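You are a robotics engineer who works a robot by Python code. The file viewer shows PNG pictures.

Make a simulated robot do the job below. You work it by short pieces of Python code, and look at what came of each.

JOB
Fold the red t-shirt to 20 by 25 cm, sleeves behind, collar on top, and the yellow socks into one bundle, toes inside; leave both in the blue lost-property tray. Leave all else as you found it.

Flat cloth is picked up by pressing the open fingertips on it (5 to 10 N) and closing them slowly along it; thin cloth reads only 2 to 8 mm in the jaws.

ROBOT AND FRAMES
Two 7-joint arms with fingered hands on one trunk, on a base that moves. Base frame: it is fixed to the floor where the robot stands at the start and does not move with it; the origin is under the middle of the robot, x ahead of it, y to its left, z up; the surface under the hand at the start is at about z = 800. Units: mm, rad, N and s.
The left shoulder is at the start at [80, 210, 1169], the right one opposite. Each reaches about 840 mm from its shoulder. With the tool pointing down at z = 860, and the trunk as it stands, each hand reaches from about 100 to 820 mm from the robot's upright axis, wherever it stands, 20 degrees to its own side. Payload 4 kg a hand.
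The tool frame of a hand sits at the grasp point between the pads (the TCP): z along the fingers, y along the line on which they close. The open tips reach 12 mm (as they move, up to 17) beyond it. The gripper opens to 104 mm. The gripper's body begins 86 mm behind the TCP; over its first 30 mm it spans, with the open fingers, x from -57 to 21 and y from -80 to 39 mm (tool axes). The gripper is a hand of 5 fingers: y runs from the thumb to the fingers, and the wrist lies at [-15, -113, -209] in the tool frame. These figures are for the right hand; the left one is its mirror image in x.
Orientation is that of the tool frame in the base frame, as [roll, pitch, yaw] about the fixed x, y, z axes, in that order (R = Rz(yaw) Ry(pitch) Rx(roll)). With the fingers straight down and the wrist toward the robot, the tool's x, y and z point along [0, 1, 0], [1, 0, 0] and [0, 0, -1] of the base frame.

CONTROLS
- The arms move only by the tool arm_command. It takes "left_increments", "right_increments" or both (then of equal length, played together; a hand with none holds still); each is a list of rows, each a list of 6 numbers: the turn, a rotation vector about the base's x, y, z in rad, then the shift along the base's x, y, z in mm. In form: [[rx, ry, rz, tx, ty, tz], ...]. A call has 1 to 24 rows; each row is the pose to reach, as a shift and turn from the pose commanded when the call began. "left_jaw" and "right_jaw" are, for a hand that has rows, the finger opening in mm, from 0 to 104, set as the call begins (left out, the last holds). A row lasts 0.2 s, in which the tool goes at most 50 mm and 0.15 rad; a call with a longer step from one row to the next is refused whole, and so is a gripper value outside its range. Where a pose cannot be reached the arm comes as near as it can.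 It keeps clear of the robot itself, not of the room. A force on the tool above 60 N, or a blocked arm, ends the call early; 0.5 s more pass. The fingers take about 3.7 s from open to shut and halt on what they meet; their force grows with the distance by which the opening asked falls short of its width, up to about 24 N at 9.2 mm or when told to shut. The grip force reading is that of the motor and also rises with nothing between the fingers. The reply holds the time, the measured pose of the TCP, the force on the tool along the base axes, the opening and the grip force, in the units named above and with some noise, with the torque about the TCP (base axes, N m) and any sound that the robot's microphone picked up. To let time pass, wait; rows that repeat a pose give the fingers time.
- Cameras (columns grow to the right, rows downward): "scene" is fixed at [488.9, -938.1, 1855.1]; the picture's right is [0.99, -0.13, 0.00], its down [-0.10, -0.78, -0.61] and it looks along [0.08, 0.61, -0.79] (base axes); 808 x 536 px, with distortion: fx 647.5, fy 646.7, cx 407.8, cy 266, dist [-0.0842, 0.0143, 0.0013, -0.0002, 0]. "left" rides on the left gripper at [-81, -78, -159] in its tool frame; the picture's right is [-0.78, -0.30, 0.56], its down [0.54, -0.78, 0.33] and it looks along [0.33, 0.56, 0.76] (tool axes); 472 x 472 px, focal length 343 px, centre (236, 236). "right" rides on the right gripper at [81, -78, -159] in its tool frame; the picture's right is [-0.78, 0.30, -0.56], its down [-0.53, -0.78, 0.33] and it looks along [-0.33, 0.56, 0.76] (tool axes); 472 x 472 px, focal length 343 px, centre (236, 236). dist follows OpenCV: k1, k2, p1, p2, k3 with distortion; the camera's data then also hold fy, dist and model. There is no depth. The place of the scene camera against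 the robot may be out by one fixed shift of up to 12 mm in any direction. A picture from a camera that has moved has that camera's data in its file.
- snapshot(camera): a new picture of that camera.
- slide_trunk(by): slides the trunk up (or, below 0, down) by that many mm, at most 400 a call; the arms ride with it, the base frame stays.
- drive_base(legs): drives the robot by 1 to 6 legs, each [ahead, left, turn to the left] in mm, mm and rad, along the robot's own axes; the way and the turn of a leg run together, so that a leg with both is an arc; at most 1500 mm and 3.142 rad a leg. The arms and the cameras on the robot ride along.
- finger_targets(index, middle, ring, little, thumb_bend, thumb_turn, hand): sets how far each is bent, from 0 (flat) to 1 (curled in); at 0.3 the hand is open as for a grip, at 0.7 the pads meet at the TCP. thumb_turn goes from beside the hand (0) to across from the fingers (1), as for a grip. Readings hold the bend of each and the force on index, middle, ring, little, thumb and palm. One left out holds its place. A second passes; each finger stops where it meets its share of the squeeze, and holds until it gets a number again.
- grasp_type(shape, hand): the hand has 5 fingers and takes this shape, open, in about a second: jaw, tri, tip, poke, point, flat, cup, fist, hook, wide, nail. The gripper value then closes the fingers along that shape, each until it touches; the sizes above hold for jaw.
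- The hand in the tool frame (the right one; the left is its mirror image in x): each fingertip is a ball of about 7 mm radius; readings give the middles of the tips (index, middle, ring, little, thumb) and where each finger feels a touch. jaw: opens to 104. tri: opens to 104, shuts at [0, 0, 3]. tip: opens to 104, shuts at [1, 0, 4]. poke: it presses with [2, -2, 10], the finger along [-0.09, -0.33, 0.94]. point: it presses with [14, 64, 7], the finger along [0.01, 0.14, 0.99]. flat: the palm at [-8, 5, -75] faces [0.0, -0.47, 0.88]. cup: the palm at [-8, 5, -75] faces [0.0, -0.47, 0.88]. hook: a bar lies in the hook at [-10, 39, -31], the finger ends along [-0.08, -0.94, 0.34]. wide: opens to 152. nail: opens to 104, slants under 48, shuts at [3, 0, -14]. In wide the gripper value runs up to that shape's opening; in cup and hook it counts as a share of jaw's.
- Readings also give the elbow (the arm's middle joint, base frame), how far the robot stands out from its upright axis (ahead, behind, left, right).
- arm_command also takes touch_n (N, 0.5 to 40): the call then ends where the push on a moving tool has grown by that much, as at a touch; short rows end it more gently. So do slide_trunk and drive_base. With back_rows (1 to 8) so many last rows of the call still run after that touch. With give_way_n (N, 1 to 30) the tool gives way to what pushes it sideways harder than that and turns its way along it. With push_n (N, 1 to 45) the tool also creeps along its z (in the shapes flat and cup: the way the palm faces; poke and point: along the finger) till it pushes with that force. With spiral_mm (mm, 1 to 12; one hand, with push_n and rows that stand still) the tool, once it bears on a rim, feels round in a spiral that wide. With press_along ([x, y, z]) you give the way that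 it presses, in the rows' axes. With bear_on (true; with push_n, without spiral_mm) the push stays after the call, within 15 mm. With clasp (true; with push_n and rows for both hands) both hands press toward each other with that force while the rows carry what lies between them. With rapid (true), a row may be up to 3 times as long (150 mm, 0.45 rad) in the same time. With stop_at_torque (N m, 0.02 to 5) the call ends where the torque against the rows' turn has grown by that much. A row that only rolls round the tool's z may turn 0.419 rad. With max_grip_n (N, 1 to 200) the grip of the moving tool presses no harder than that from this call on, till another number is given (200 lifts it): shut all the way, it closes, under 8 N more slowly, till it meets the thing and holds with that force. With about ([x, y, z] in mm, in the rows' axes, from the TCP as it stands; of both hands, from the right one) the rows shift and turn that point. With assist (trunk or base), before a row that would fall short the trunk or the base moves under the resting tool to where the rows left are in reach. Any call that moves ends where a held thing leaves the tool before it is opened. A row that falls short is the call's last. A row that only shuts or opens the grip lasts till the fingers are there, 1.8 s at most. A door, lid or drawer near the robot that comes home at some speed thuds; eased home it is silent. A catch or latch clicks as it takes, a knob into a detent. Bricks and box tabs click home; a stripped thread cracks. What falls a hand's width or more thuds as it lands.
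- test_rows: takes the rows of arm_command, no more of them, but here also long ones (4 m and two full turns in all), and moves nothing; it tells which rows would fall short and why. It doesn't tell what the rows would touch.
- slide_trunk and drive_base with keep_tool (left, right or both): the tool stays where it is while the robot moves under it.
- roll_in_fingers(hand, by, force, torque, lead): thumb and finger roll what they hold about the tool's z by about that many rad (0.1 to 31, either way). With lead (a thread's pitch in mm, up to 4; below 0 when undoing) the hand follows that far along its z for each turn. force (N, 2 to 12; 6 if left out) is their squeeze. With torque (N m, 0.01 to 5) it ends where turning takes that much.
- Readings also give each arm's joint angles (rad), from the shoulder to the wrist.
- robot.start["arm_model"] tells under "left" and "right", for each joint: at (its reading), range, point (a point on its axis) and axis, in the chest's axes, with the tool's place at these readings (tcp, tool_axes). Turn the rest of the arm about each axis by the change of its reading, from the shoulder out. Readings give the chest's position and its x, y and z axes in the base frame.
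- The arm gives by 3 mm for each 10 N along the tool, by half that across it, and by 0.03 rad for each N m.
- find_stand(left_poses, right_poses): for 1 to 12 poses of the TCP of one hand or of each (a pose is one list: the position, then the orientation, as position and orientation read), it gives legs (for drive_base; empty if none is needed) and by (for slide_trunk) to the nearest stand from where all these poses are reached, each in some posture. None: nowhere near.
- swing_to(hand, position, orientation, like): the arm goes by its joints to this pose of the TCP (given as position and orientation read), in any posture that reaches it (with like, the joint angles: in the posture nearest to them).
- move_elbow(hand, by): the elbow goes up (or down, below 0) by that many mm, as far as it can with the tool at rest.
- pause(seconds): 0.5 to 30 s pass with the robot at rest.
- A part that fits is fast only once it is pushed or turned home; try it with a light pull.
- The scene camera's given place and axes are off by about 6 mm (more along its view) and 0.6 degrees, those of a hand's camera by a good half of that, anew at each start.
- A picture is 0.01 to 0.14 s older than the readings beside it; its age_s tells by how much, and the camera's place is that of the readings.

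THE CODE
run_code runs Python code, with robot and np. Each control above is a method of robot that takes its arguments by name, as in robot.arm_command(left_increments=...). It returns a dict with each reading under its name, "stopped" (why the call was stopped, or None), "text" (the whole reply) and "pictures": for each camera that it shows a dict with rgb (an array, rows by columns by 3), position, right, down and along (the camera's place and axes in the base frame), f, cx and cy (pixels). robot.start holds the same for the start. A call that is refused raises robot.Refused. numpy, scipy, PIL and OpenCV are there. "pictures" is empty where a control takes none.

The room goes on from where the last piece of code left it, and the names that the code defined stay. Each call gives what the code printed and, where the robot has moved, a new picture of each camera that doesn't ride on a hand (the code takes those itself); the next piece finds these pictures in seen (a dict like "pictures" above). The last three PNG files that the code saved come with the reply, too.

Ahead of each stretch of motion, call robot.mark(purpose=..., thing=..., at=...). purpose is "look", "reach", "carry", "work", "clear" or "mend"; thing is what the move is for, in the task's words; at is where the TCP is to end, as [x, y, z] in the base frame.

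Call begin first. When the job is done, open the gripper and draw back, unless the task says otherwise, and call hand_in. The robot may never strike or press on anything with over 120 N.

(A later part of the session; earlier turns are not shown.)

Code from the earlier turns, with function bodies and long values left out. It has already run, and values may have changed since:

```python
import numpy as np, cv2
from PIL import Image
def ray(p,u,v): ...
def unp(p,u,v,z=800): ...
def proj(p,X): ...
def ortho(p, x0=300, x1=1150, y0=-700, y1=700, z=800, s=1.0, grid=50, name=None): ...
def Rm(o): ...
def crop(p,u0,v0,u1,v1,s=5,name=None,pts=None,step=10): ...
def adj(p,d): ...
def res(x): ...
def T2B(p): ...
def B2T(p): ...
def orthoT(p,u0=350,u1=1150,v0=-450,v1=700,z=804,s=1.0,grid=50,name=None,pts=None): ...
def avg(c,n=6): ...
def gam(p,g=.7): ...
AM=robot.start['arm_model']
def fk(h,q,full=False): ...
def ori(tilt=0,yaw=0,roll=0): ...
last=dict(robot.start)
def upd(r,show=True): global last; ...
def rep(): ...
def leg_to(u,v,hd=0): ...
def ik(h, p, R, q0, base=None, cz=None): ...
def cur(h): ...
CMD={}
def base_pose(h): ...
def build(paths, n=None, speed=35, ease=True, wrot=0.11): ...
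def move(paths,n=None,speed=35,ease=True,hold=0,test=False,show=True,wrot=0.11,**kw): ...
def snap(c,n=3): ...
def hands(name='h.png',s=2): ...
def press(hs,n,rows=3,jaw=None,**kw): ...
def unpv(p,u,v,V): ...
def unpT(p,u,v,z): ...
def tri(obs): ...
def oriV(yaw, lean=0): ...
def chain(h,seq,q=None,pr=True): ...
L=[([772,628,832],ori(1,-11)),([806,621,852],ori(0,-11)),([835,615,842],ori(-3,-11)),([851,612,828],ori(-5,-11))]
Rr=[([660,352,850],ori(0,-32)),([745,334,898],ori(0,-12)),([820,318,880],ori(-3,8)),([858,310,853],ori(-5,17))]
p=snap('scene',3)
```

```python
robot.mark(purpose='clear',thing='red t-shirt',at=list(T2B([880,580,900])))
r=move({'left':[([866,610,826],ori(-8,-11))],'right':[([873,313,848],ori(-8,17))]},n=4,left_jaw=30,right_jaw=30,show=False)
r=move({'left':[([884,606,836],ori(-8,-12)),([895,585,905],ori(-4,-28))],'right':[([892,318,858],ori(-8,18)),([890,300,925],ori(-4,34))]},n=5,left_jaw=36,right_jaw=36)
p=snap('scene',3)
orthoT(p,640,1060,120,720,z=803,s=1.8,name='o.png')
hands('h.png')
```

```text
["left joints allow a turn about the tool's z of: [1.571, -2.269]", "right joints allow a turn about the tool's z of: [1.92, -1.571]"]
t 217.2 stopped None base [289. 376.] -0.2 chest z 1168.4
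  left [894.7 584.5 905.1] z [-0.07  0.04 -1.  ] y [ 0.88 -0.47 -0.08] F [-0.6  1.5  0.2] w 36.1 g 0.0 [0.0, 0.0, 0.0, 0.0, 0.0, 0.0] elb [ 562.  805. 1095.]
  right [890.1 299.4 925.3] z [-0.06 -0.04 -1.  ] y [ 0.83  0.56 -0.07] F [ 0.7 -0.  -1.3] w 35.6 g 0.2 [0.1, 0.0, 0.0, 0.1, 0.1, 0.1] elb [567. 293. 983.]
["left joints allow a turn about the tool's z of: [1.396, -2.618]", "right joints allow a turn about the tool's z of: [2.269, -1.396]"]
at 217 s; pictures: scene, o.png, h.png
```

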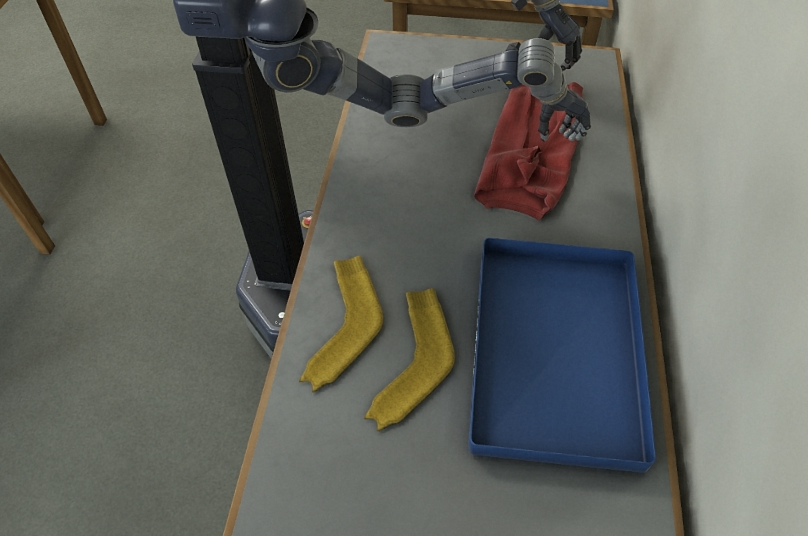

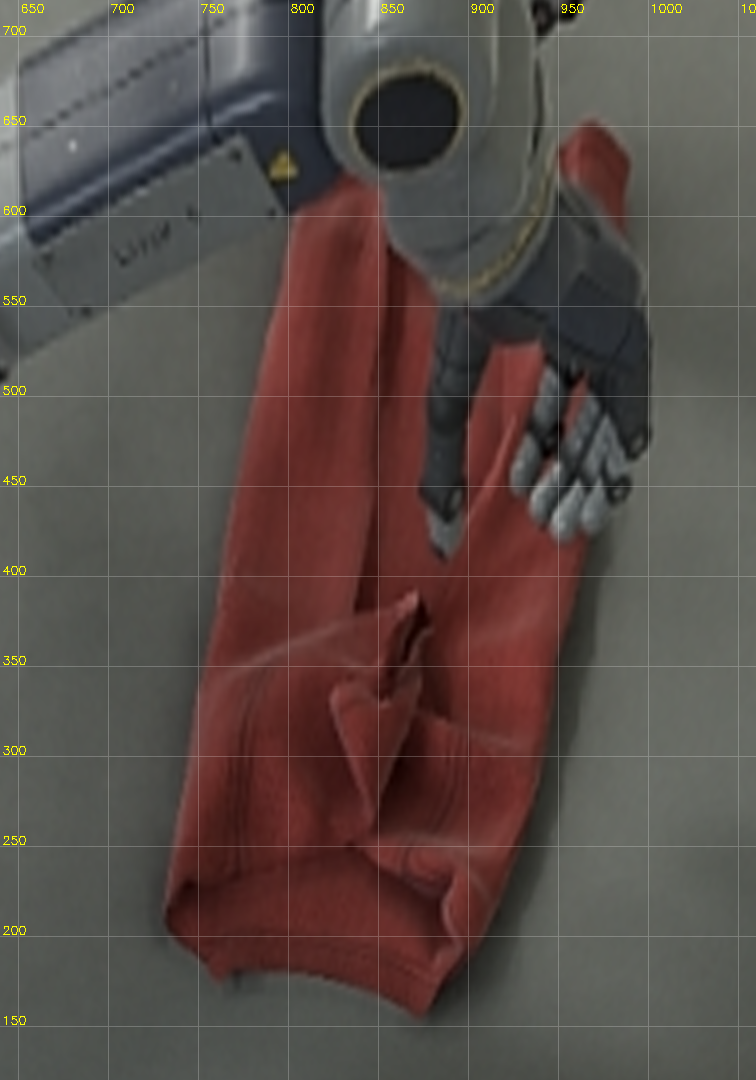

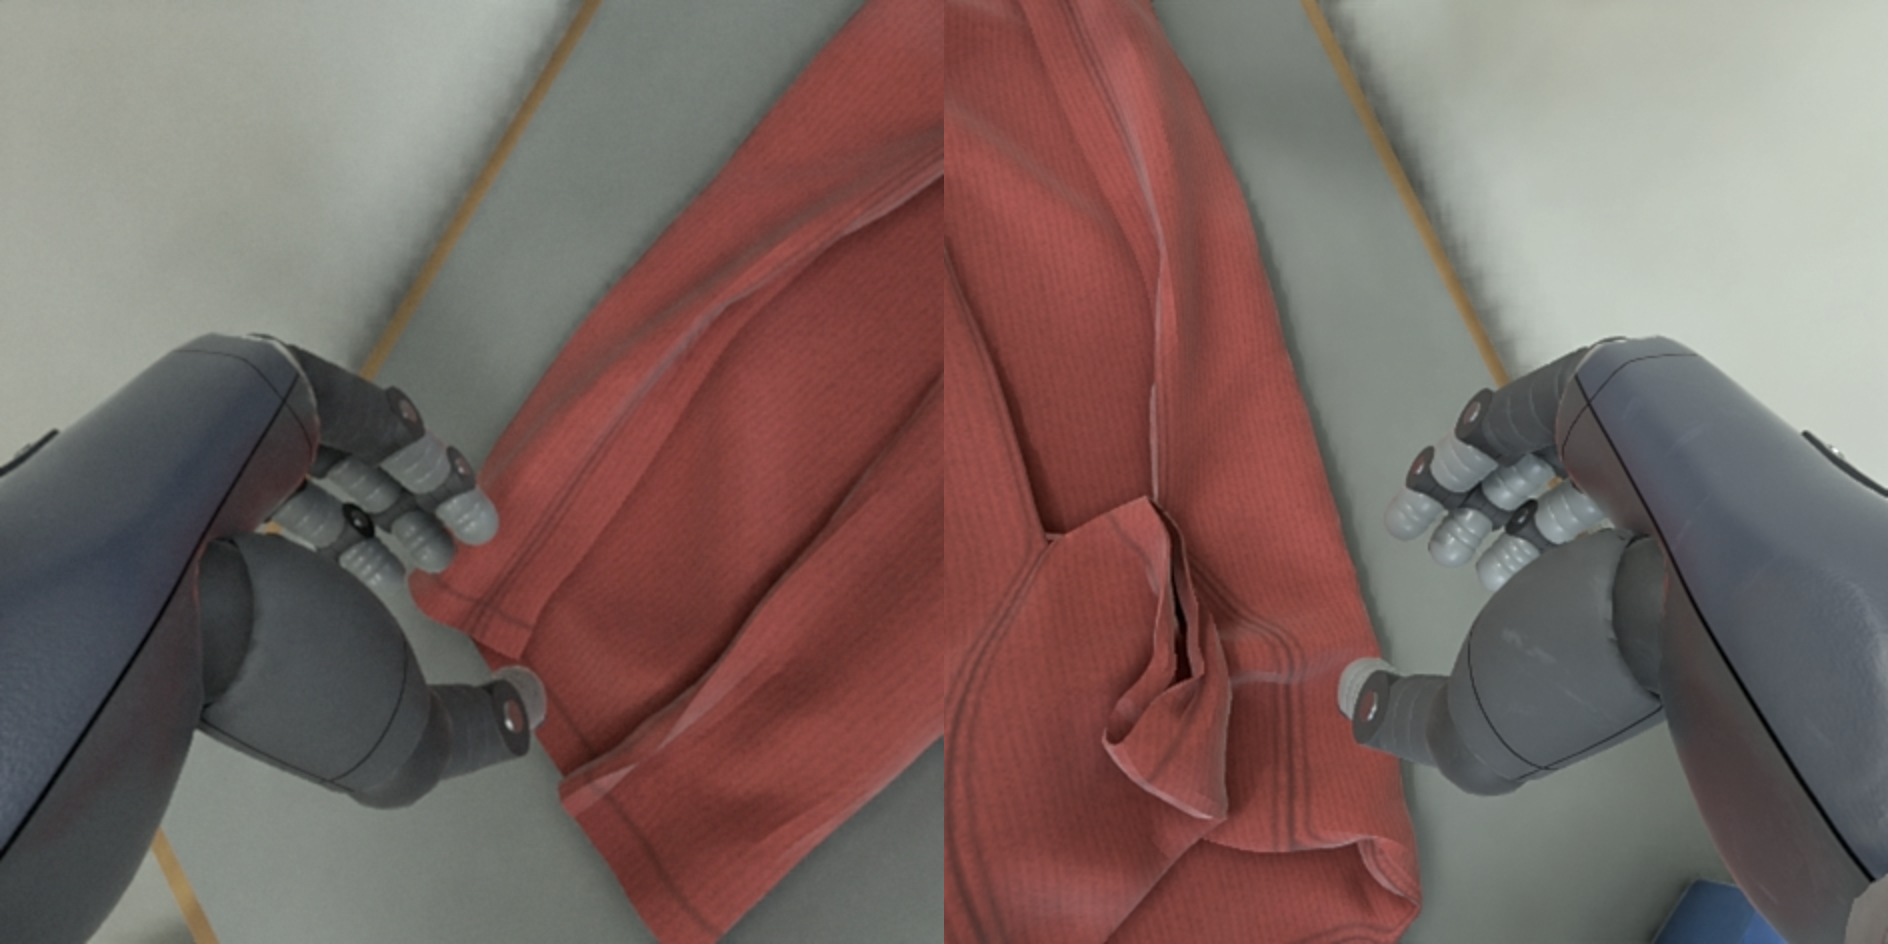

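```python
am=robot.start['arm_model']
for h in('left','right'):
    print(h,[j['range'] for j in am[h]['joints']] if 'joints' in am[h] else am[h])
print(np.round(last['left_joint angles'],2),np.round(last['right_joint angles'],2))
pr_=snap('right',3);pl_=snap('left',3)
a=orthoT(pr_,700,960,130,400,z=804,s=3,grid=20)
b=orthoT(p,700,960,130,400,z=804,s=3,grid=20)
Image.fromarray(np.hstack([a,b])).save('o.png')
```

```text
left {'at': [0.58416, 0.88087, -0.69464, 1.7195, 0.466, -1.7174, 0.33353], 'range': [[-1.8675, 1.8675], [-1.15192, 2.16421], [-2.56563, 2.56563], [0.03491, 2.56563], [-2.86234, 2.86234], [-2.00713, 2.00713], [-3.00197, 3.00197]], 'point': [[76.8, 210.5, 70.2], [77.0, 210.4, 0.2], [135.1, 248.7, -56.9], [255.3, 343.3, -202.2], [303.2, 304.5, -125.9], [437.0, 238.4, 13.2], [479.3, 238.4, -42.5]], 'axis': [[-0.0026, 0.0004, 1.0], [0.5515, -0.8342, 0.0017], [-0.645, -0.4251, 0.635], [0.0851, -0.8658, -0.4932], [-0.6555, 0.3241, -0.6821], [-0.2612, -0.9448, -0.1979], [-0.6052, 0.0005, 0.796]], 'slides': [False, False, False, False, False, False, False], 'tcp': [551.3, 223.3, -195.5], 'tool_axes': [[0.0005, 1.0, -0.0003], [1.0, -0.0005, 0.0043], [0.0043, -0.0003, -1.0]]}
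right {'at': [1.10095, 0.98367, -0.89117, 1.89264, 0.83601, -1.69122, 0.28047], 'range': [[-1.8675, 1.8675], [-1.15192, 2.16421], [-2.56563, 2.56563], [0.03491, 2.56563], [-2.86234, 2.86234], [-2.00713, 2.00713], [-3.00197, 3.00197]], 'point': [[76.8, -209.5, 70.4], [77.0, -209.6, 0.4], [111.1, -276.4, -49.4], [173.5, -433.1, -176.0], [226.9, -393.0, -104.2], [366.9, -336.9, 33.2], [409.3, -337.0, -22.5]], 'axis': [[0.0026, -0.0004, -1.0], [-0.8916, -0.4527, -0.0021], [0.3783, -0.7425, -0.5527], [-0.367, -0.6685, 0.6468], [0.6865, 0.2746, 0.6733], [0.2197, -0.961, 0.1679], [0.6057, -0.0005, -0.7957]], 'slides': [False, False, False, False, False, False, False], 'tcp': [481.4, -322.1, -175.5], 'tool_axes': [[0.0006, 1.0, -0.0002], [1.0, -0.0006, 0.0049], [0.0049, -0.0002, -1.0]]}
[ 0.8   1.33 -1.42  1.33  1.29 -1.08  0.02] [-0.53  0.96  0.64  1.31 -0.2  -1.65 -0.68]
at 217 s; pictures: o.png
```

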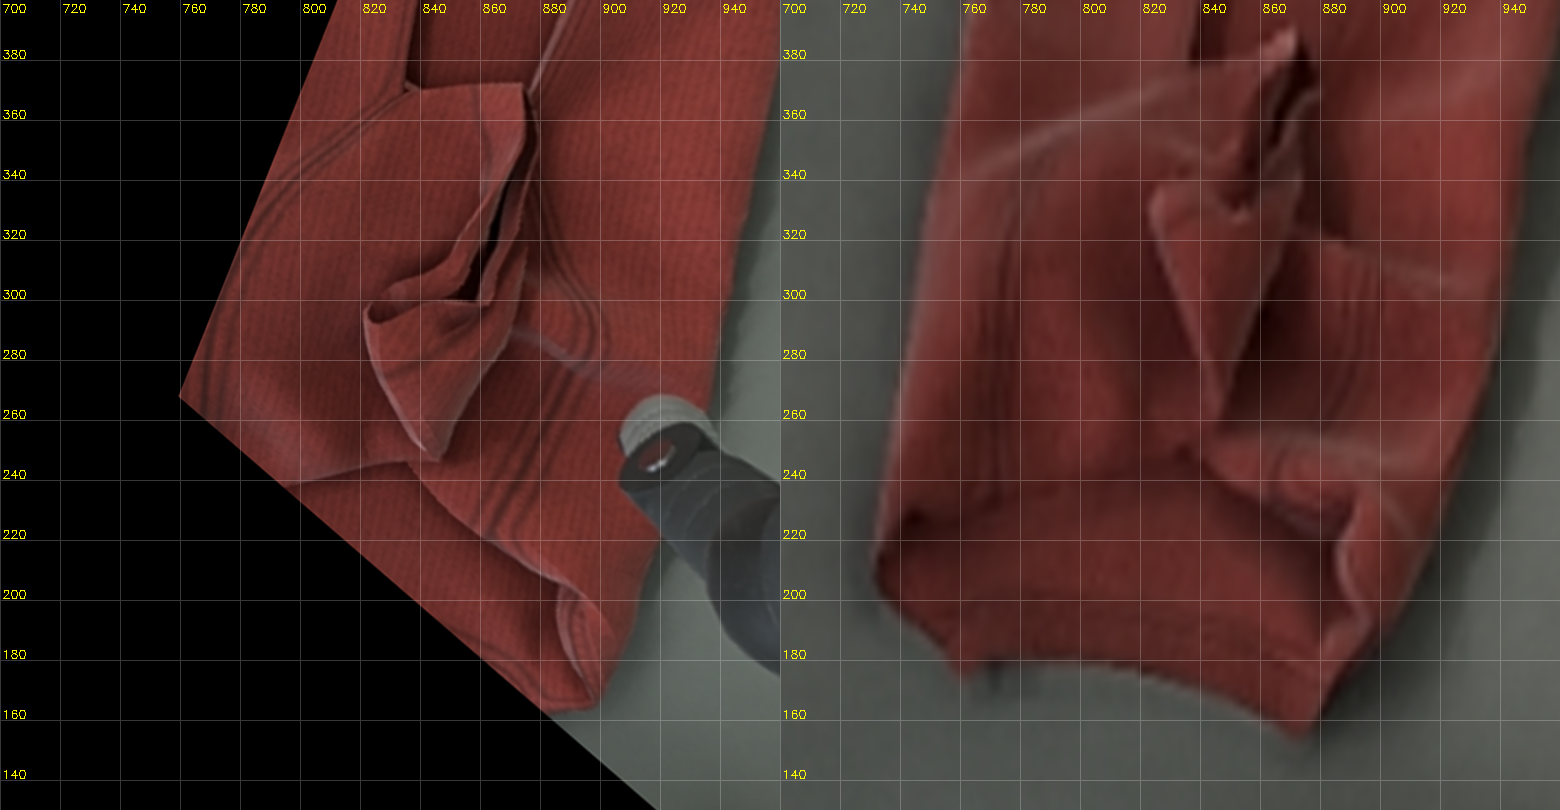

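```python
for hdg in (-10,-20):
  print('heading',hdg)
  b0=(275,200,hdg-5);b1=(362,-300,hdg+5);b2=(362,-40,hdg+5)
  chain('left',[((289,376,0),1169,[895,585,905],ori(-4,-28)),(b0,1169,[885,260,900],ori(0,-60)),(b0,1169,[883,183,813],ori(0,-75)),
     (b1,1169,[970,-400,925],oriV(-65,10)),(b2,1169,[970,-100,900],oriV(-65,-25)),(b2,1169,[970,15,840],oriV(-65,-45))])
  chain('right',[((289,376,0),1169,[890,300,925],ori(-4,34)),(b0,1169,[770,180,900],ori(0,50)),(b0,1169,[757,200,813],ori(0,60)),
     (b1,1169,[843,-400,925],oriV(70,10)),(b2,1169,[843,-100,900],oriV(70,-25)),(b2,1169,[843,15,840],oriV(70,-45))])
```

```text
heading -10
  left (289, 376, 0) [895, 585, 905] [ 0.77  1.33 -1.42  1.29  1.29 -1.07  0.  ] err 0.0 elb [ 561.  803. 1094.]
  left (275, 200, -15) [885, 260, 900] [ 0.89  1.24 -1.37  1.36  1.45 -1.09 -0.42] err 0.0 elb [ 621.  566. 1068.]
  left (275, 200, -15) [883, 183, 813] [ 0.63  1.11 -1.39  1.08  1.51 -1.   -0.77] err 0.0 elb [ 646.  498. 1033.]
  left (362, -300, -5) [970, -400, 925] [ 0.05  1.45 -1.39  0.84  1.44 -1.14 -0.31] err 0.0 elb [ 755.  -89. 1130.]
  left (362, -40, -5) [970, -100, 900] [ 0.41  1.03 -1.1   1.04  1.69 -0.9  -0.77] err 0.0 elb [ 692.  260. 1008.]
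  left (362, -40, -5) [970, 15, 840] [ 0.54  0.82 -0.82  0.7   2.03 -1.23 -1.41] err 0.0 elb [639. 267. 954.]
  right (289, 376, 0) [890, 300, 925] [-0.52  0.96  0.65  1.29 -0.2  -1.63 -0.68] err 0.0 elb [567. 294. 986.]
  right (275, 200, -15) [770, 180, 900] [-0.88  0.8   0.58  1.41  0.04 -1.64 -0.77] err 0.0 elb [455. 104. 949.]
  right (275, 200, -15) [757, 200, 813] [-0.9   0.67  0.6   1.28  0.16 -1.47 -0.96] err 0.0 elb [429.  90. 925.]
  right (362, -300, -5) [843, -400, 925] [-0.25  0.68  0.35  1.54  0.64 -1.96 -1.01] err 0.0 elb [ 592. -480.  925.]
  right (362, -40, -5) [843, -100, 900] [-0.41  0.77 -0.04  1.44  0.13 -1.96 -0.86] err 0.0 elb [ 606. -195.  941.]
  right (362, -40, -5) [843, 15, 840] [-0.7   0.97 -0.22  0.83 -0.08 -1.75 -0.57] err 0.0 elb [ 616. -123.  984.]
heading -20
  left (289, 376, 0) [895, 585, 905] [ 0.77  1.33 -1.42  1.29  1.29 -1.07  0.  ] err 0.0 elb [ 561.  803. 1094.]
  left (275, 200, -25) [885, 260, 900] [ 1.2   1.21 -1.4   1.5   1.44 -1.11 -0.41] err 0.0 elb [ 622.  566. 1061.]
  left (275, 200, -25) [883, 183, 813] [ 0.96  1.08 -1.45  1.25  1.47 -1.01 -0.72] err 0.0 elb [ 652.  506. 1025.]
  left (362, -300, -15) [970, -400, 925] [ 0.35  1.42 -1.41  1.08  1.38 -1.16 -0.19] err 0.0 elb [ 784.  -70. 1123.]
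  left (362, -40, -15) [970, -100, 900] [ 0.72  0.97 -1.17  1.24  1.63 -0.91 -0.69] err 0.0 elb [701. 268. 994.]
  left (362, -40, -15) [970, 15, 840] [ 0.88  0.73 -0.91  0.9   1.99 -1.24 -1.35] err 0.0 elb [637. 266. 937.]
  right (289, 376, 0) [890, 300, 925] [-0.52  0.96  0.65  1.29 -0.2  -1.63 -0.68] err 0.0 elb [567. 294. 986.]
  right (275, 200, -25) [770, 180, 900] [-0.97  0.89  0.54  1.22  0.04 -1.56 -0.79] err 0.0 elb [444.  99. 968.]
  right (275, 200, -25) [757, 200, 813] [-0.97  0.78  0.55  1.08  0.15 -1.41 -0.99] err 0.0 elb [423.  88. 945.]
  right (362, -300, -15) [843, -400, 925] [-0.61  0.85  0.66  1.36  0.35 -1.96 -1.2 ] err 0.0 elb [ 582. -438.  961.]
  right (362, -40, -15) [843, -100, 900] [-0.76  0.89  0.28  1.26 -0.11 -1.87 -1.03] err 0.0 elb [ 574. -153.  966.]
  right (362, -40, -15) [843, 15, 840] [-0.96  1.11  0.09  0.55 -0.33 -1.6  -0.67] err 0.0 elb [ 581.  -94. 1019.]
at 217 s; pictures: none, as the robot has not moved
```

```python
def evalseq(h,base,cz,poses,q):
    lo,hi=np.array(AM[h]['range']).T;E=0;M=9;q=np.array(q,float)
    for p_,R in poses:
        for _ in range(2): q,e,el=ik(h,p_,R,q,base,cz)
        E=max(E,e);M=min(M,np.min(np.minimum(q-lo,hi-q)))
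    return round(E,1),round(M,2)
qL=[0.63,1.11,-1.39,1.08,1.51,-1.,-0.77];qR=[-0.9,0.67,0.6,1.28,0.16,-1.47,-0.96]
PL=[([970,-200,895],oriV(-62,0)),([970,-400,920],oriV(-62,-15)),([970,-150,900],oriV(-62,-30)),([970,15,845],oriV(-62,-40))]
PR=[([843,-200,895],oriV(62,0)),([843,-400,920],oriV(62,-15)),([843,-150,900],oriV(62,-30)),([843,15,845],oriV(62,-40))]
for cz in(1169,1220):
  for hd in(-15,-5,5):
    for vb in(-200,-150,-100):
        print(cz,hd,vb,evalseq('left',(365,vb,hd),cz,PL,qL),evalseq('right',(365,vb,hd),cz,PR,qR))
```

```text
1169 -15 -200 (np.float64(0.0), np.float64(0.49)) (np.float64(34.2), np.float64(0.05))
1169 -15 -150 (np.float64(0.0), np.float64(0.59)) (np.float64(10.4), np.float64(0.05))
1169 -15 -100 (np.float64(0.0), np.float64(0.67)) (np.float64(0.0), np.float64(0.05))
1169 -5 -200 (np.float64(0.0), np.float64(0.46)) (np.float64(15.2), np.float64(0.05))
1169 -5 -150 (np.float64(0.0), np.float64(0.58)) (np.float64(0.0), np.float64(0.05))
1169 -5 -100 (np.float64(0.0), np.float64(0.25)) (np.float64(0.0), np.float64(0.05))
1169 5 -200 (np.float64(0.0), np.float64(0.05)) (np.float64(0.0), np.float64(0.05))
1169 5 -150 (np.float64(0.2), np.float64(0.05)) (np.float64(0.0), np.float64(0.05))
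1169 5 -100 (np.float64(20.2), np.float64(0.05)) (np.float64(0.0), np.float64(0.05))
1220 -15 -200 (np.float64(0.0), np.float64(0.41)) (np.float64(40.7), np.float64(0.05))
1220 -15 -150 (np.float64(0.0), np.float64(0.59)) (np.float64(17.0), np.float64(0.05))
1220 -15 -100 (np.float64(0.0), np.float64(0.59)) (np.float64(0.0), np.float64(0.09))
1220 -5 -200 (np.float64(0.0), np.float64(0.13)) (np.float64(21.8), np.float64(0.05))
1220 -5 -150 (np.float64(0.0), np.float64(0.4)) (np.float64(0.0), np.float64(0.05))
1220 -5 -100 (np.float64(0.0), np.float64(0.08)) (np.float64(0.0), np.float64(0.05))
1220 5 -200 (np.float64(13.9), np.float64(0.05)) (np.float64(1.1), np.float64(0.05))
1220 5 -150 (np.float64(6.4), np.float64(0.05)) (np.float64(0.0), np.float64(0.05))
1220 5 -100 (np.float64(27.1), np.float64(0.05)) (np.float64(0.0), np.float64(0.05))
at 217 s; pictures: none, as the robot has not moved
```

```python
L=[([890,330,905],ori(-2,-55)),([884,192,860],ori(0,-68)),([882,184,813],ori(0,-68))]
Rr=[([800,230,905],ori(-2,48)),([760,200,860],ori(0,56)),([757,200,813],ori(0,56))]
move({'left':L,'right':Rr},speed=35,test=True)
b=(289,376,0)
chain('left',[(b,1169,p_,R) for p_,R in L]);chain('right',[(b,1169,p_,R) for p_,R in Rr])
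```

```text
15 rows: every row is in reach
left fingertips at the last pose, as now bent (base frame): [[897.0, -70.0, 808.0], [914.0, -68.0, 809.0], [931.0, -66.0, 812.0], [946.0, -66.0, 825.0], [896.0, -19.0, 810.0]]
right fingertips at the last pose, as now bent (base frame): [[798.0, 23.0, 809.0], [810.0, 10.0, 809.0], [821.0, -2.0, 812.0], [832.0, -12.0, 825.0], [764.0, -15.0, 810.0]]
  left (289, 376, 0) [890, 330, 905] [ 0.17  1.35 -1.38  1.02  1.38 -1.01 -0.17] err 0.0 elb [ 650.  657. 1100.]
  left (289, 376, 0) [884, 192, 860] [-0.3   1.32 -1.27  0.47  1.52 -0.91 -0.57] err 0.0 elb [ 648.  519. 1089.]
  left (289, 376, 0) [882, 184, 813] [-0.39  1.26 -1.23  0.31  1.56 -0.84 -0.69] err 0.0 elb [ 636.  496. 1072.]
  right (289, 376, 0) [800, 230, 905] [-0.45  0.74  0.74  1.65  0.05 -1.91 -1.03] err 0.0 elb [532. 262. 938.]
  right (289, 376, 0) [760, 200, 860] [-0.42  0.57  0.83  1.71  0.23 -1.95 -1.23] err 0.0 elb [498. 241. 910.]
  right (289, 376, 0) [757, 200, 813] [-0.46  0.46  0.87  1.65  0.29 -1.81 -1.27] err 0.0 elb [470. 234. 896.]
at 217 s; pictures: scene
```

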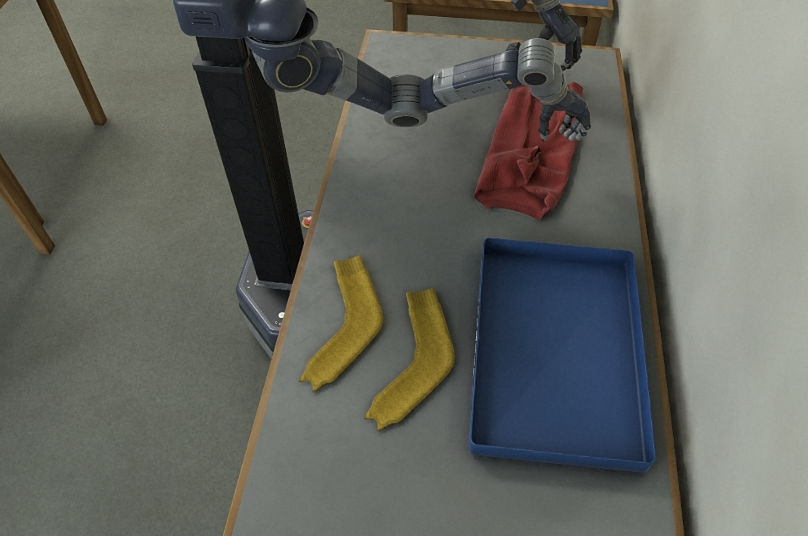

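```python
robot.mark(purpose='reach',thing='red t-shirt, both shoulders',at=list(T2B([757,200,813])))
r=move({'left':[([884,470,900],ori(0,-58))],'right':[([800,225,905],ori(-2,48)),([760,195,872],ori(0,56))][0:0]+[([760,195,880],ori(0,56))]},speed=35,left_jaw=40,right_jaw=40,show=False)
upd(robot.drive_base(legs=[leg_to(280,225,-10)],keep_tool='right'));CMD.clear()
p=snap('scene',3);pr_=snap('right',3);pl_=snap('left',3)
ims=[orthoT(q,700,940,120,300,z=804,s=3,grid=20) for q in(pl_,pr_,p)]
Image.fromarray(np.vstack([np.hstack(ims[:2]),np.hstack([ims[2],ims[2]*0])])).save('o.png')
hands('h.png')
```

```text
["left joints allow a turn about the tool's z of: [1.222, -2.967]", "right joints allow a turn about the tool's z of: [4.363, 0.0]"]
t 222.7 stopped None base [283. 226.] -10.3 chest z 1168.8
  left [882.5 218.8 900.1] z [ 0.    0.01 -1.  ] y [ 0.38 -0.92 -0.01] F [-0.1  1.5  1.7] w 39.5 g 0.1 [0.0, 0.0, 0.0, 0.0, 0.1, 0.2] elb [ 651.  551. 1077.]
  right [760.5 197.1 879.9] z [-0.  0. -1.] y [ 0.56  0.83 -0.  ] F [-1.5 -0.4 -0.5] w 39.2 g 0.0 [0.0, 0.0, 0.0, 0.0, 0.1, 0.1] elb [458. 115. 923.]
at 223 s; pictures: scene, o.png, h.png
```

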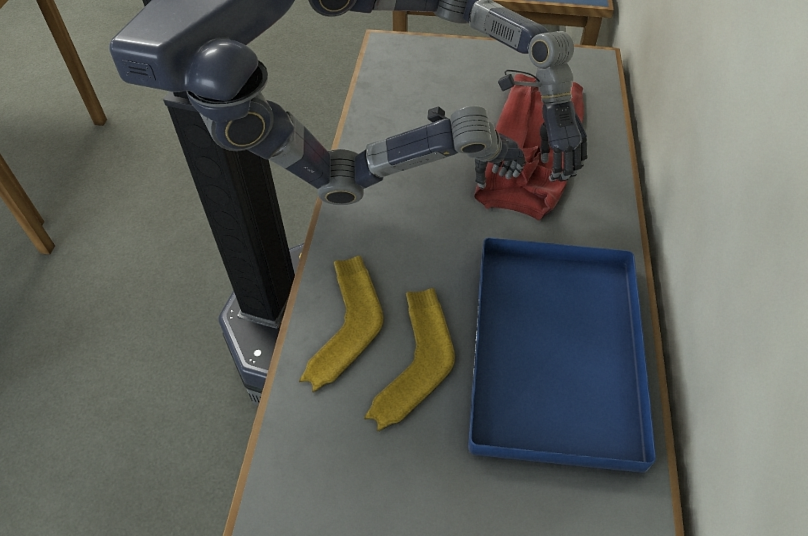

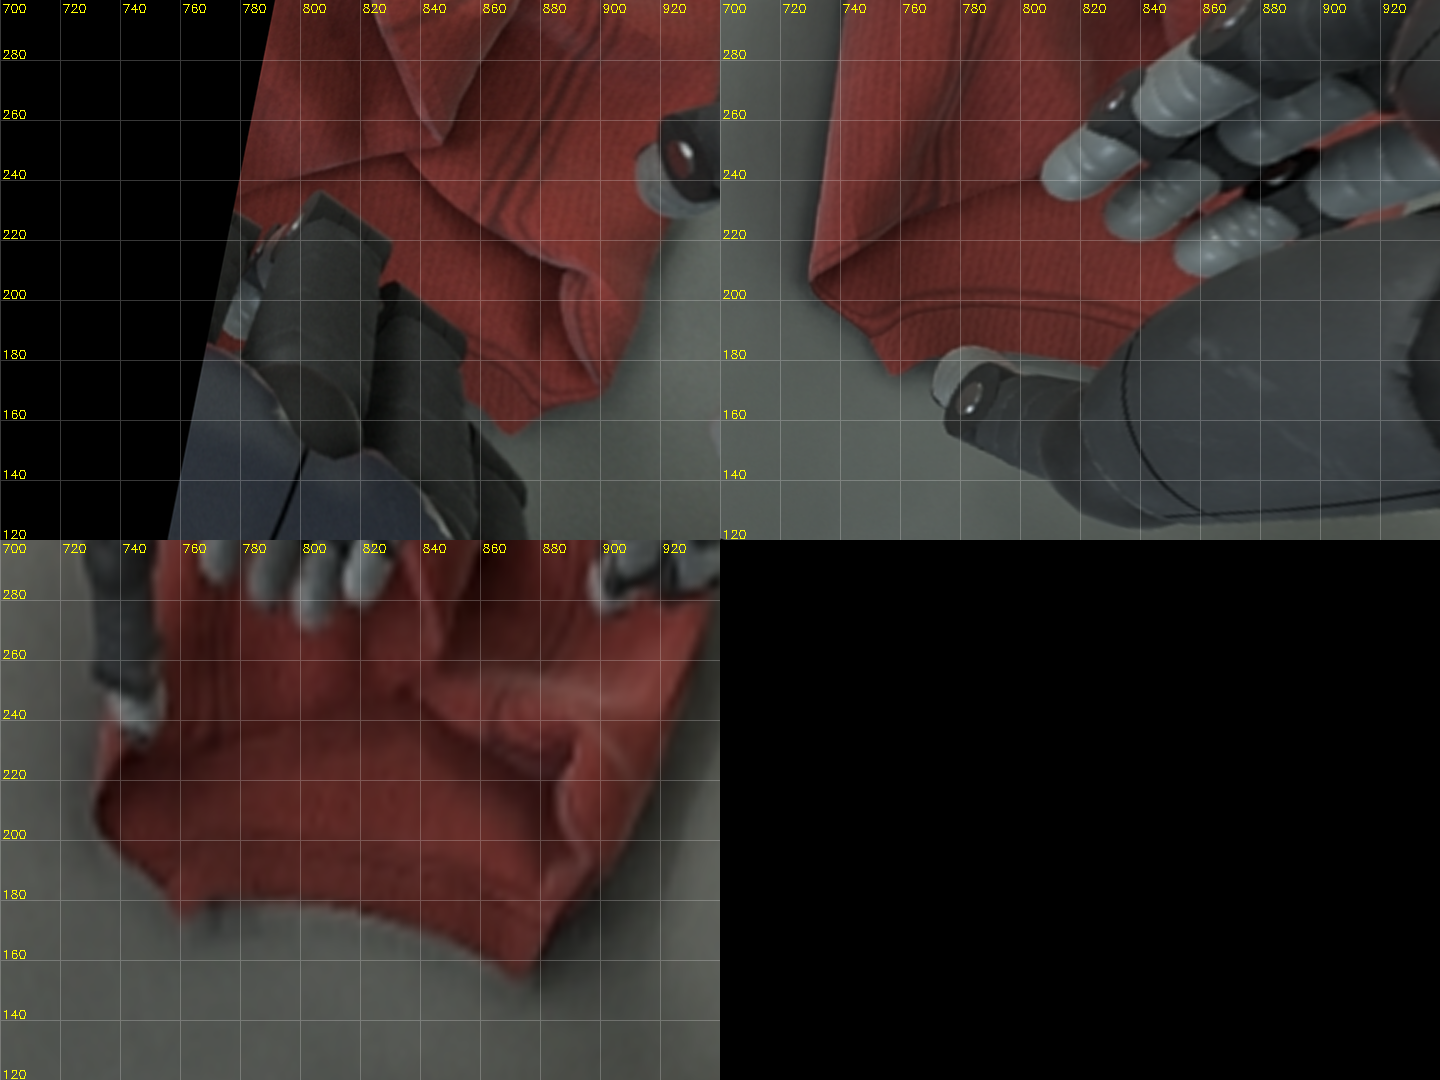

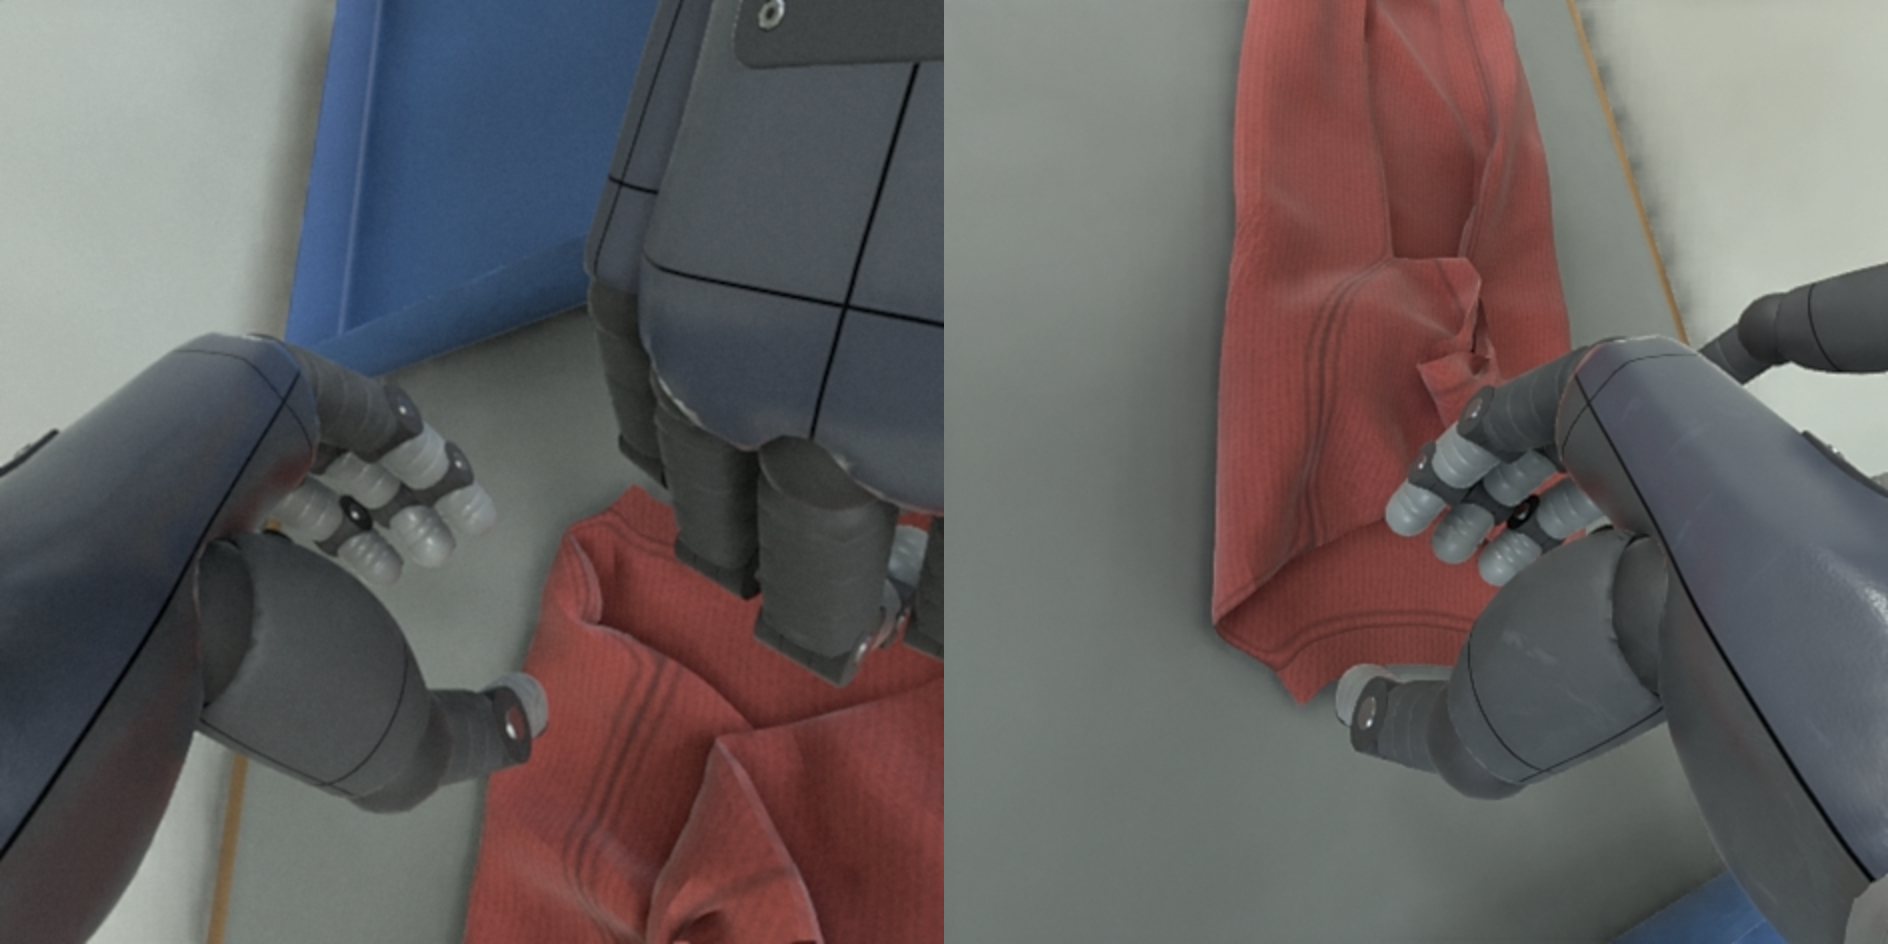

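```python
L=[([888,180,850],ori(-2.4,-78)),([887,175,818],ori(-2.4,-78))]
Rr=[([750,202,845],ori(1.2,56)),([748.5,203.5,818],ori(1.2,56))]
move({'left':L,'right':Rr},speed=25,test=True)
r=move({'left':L,'right':Rr},speed=25,left_jaw=33,right_jaw=32,show=False)
r=press(['left','right'],8,4)
hands('h.png')
```

```text
6 rows: every row is in reach
left fingertips at the last pose, as now bent (base frame): [[895.0, -80.0, 813.0], [912.0, -81.0, 813.0], [929.0, -83.0, 816.0], [944.0, -85.0, 828.0], [904.0, -26.0, 816.0]]
right fingertips at the last pose, as now bent (base frame): [[792.0, 31.0, 814.0], [804.0, 18.0, 814.0], [815.0, 5.0, 817.0], [826.0, -5.0, 830.0], [755.0, -10.0, 814.0]]
["left joints allow a turn about the tool's z of: [0.698, -2.618]", "right joints allow a turn about the tool's z of: [2.443, -1.92]"]
t 225.3 stopped None base [283. 227.] -10.3 chest z 1169.8
  left [887.3 175.  812.6] z [-0.    0.03 -1.  ] y [ 0.21 -0.98 -0.03] F [-1.1  1.3  8.7] w 33.6 g 0.0 [6.6, 0.0, 0.0, 0.0, 0.2, 0.0] elb [ 661.  489. 1045.]
  right [748.9 204.9 813.7] z [ 0.02  0.02 -1.  ] y [0.56 0.83 0.03] F [0.1 0.9 8.8] w 31.9 g 0.0 [0.0, 0.0, 0.0, 0.0, 0.0, 0.0] elb [418.  94. 899.]
[]
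at 225 s; pictures: scene, h.png
```

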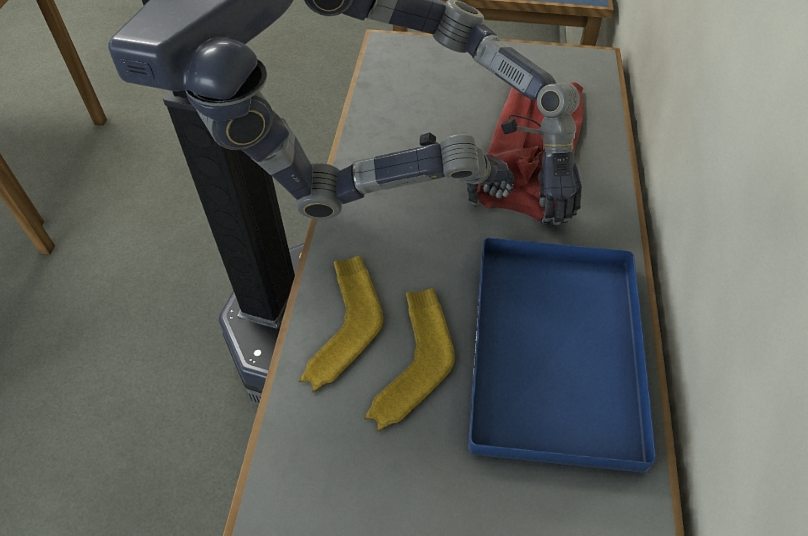

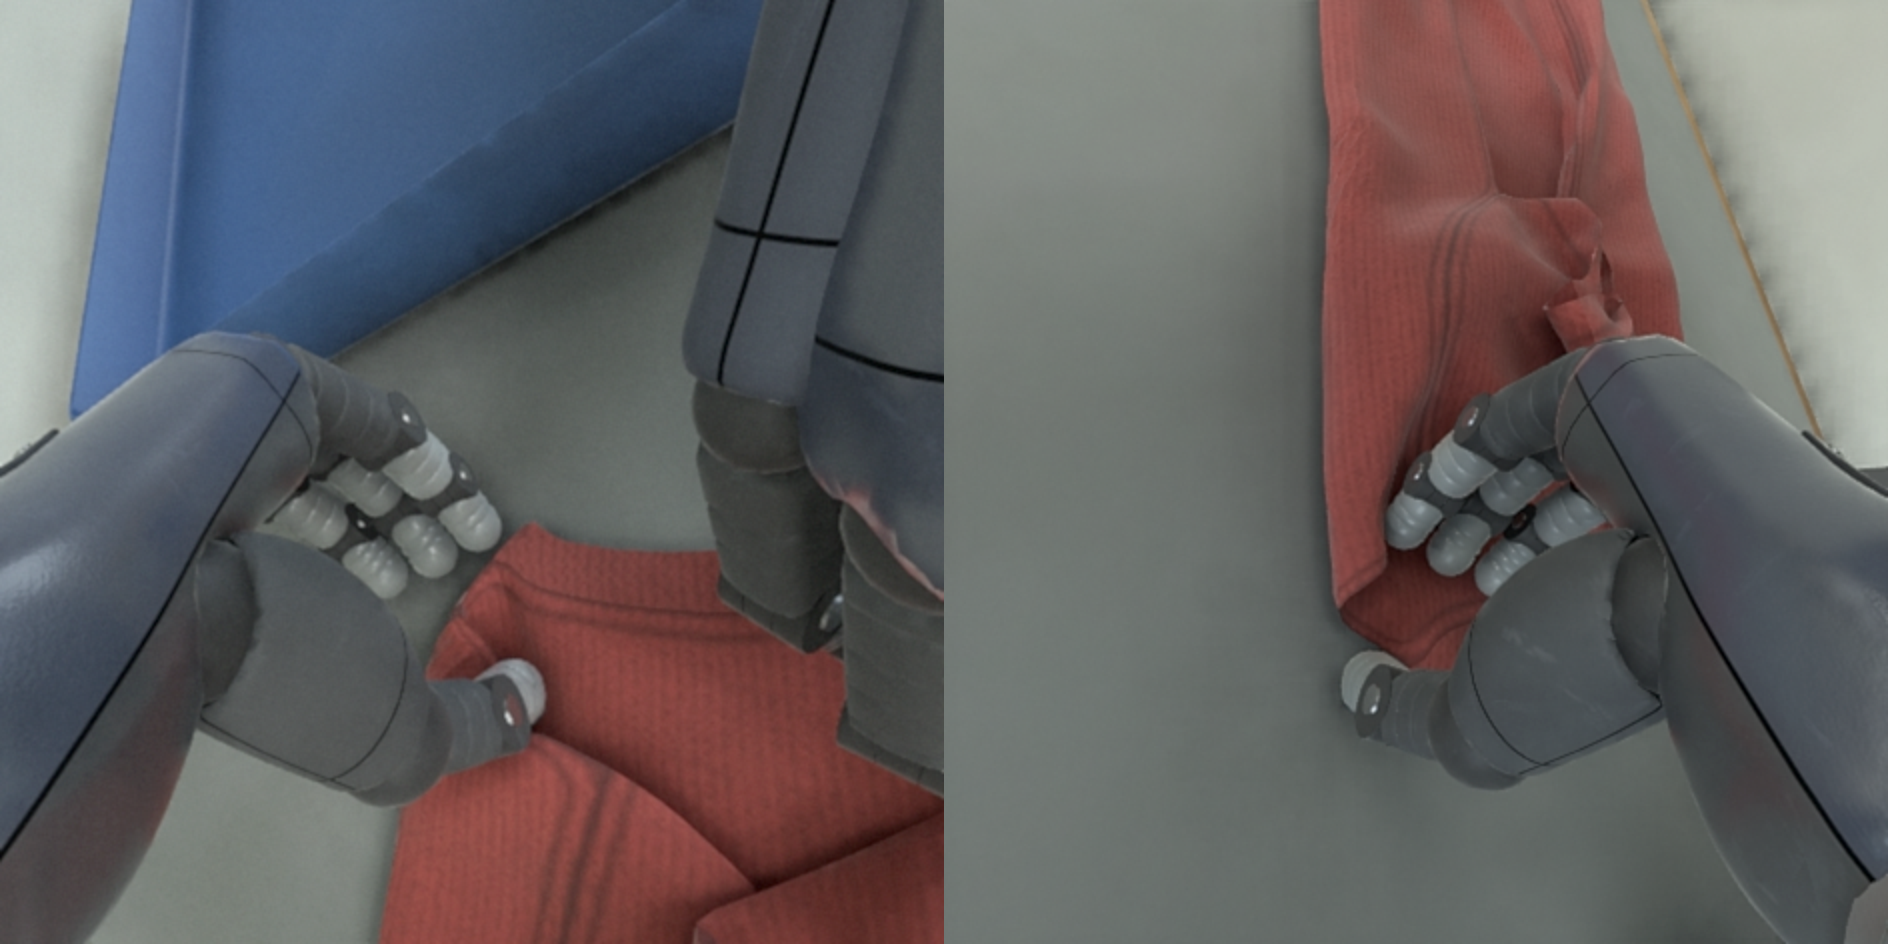

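```python
CMD.clear()
pl,_=cur('left');pr_,_=cur('right')
r=move({'left':[(pl,ori(-1.3,-78))],'right':[(pr_,ori(2.8,56))]},n=1,hold=2,push_n=8)
```

```text
t 226.4 stopped None base [283. 227.] -10.3 chest z 1169.6
  left [887.3 175.5 813. ] z [-0.    0.03 -1.  ] y [ 0.21 -0.98 -0.03] F [-0.1  1.9  7.2] w 29.4 g 0.1 [3.2, 0.0, 0.0, 0.0, 0.1, 0.1] elb [ 660.  491. 1045.]
  right [748.7 204.4 813.7] z [ 0.03  0.04 -1.  ] y [0.55 0.83 0.05] F [0.  0.3 9. ] w 30.8 g 0.1 [0.0, 0.0, 0.1, 0.0, 4.2, 0.0] elb [416.  93. 897.]
["left joints allow a turn about the tool's z of: [0.698, -2.618]", "right joints allow a turn about the tool's z of: [2.443, -1.92]"]
at 226 s; pictures: scene
```

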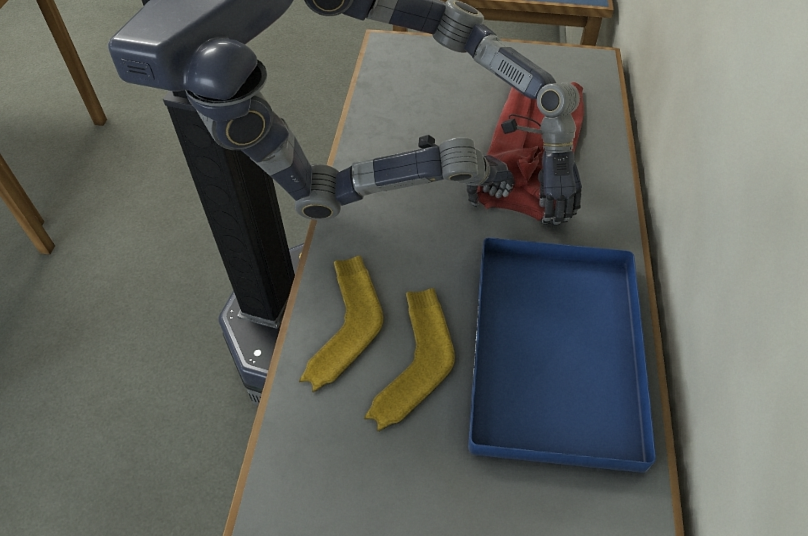

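```python
r=press(['left','right'],9,9,jaw=0)
hands('h.png')
p=snap('scene',3)
orthoT(p,640,1060,60,720,z=803,s=1.6,name='o.png')
```

```text
t 229.9 stopped None base [283. 227.] -10.3 chest z 1169.6
  left [887.1 175.9 812.3] z [-0.    0.03 -1.  ] y [ 0.21 -0.98 -0.03] F [0.6 1.7 8.8] w 0.0 g 24.1 [0.0, 0.1, 0.0, 0.0, 0.0, 0.0] elb [ 660.  491. 1044.]
  right [749.6 204.9 813. ] z [ 0.03  0.04 -1.  ] y [0.56 0.83 0.05] F [ 2.1 -1.4  9.5] w 0.0 g 24.2 [0.1, 0.0, 0.1, 0.1, 0.0, 0.0] elb [415.  93. 897.]
[]
at 230 s; pictures: scene, h.png, o.png
```

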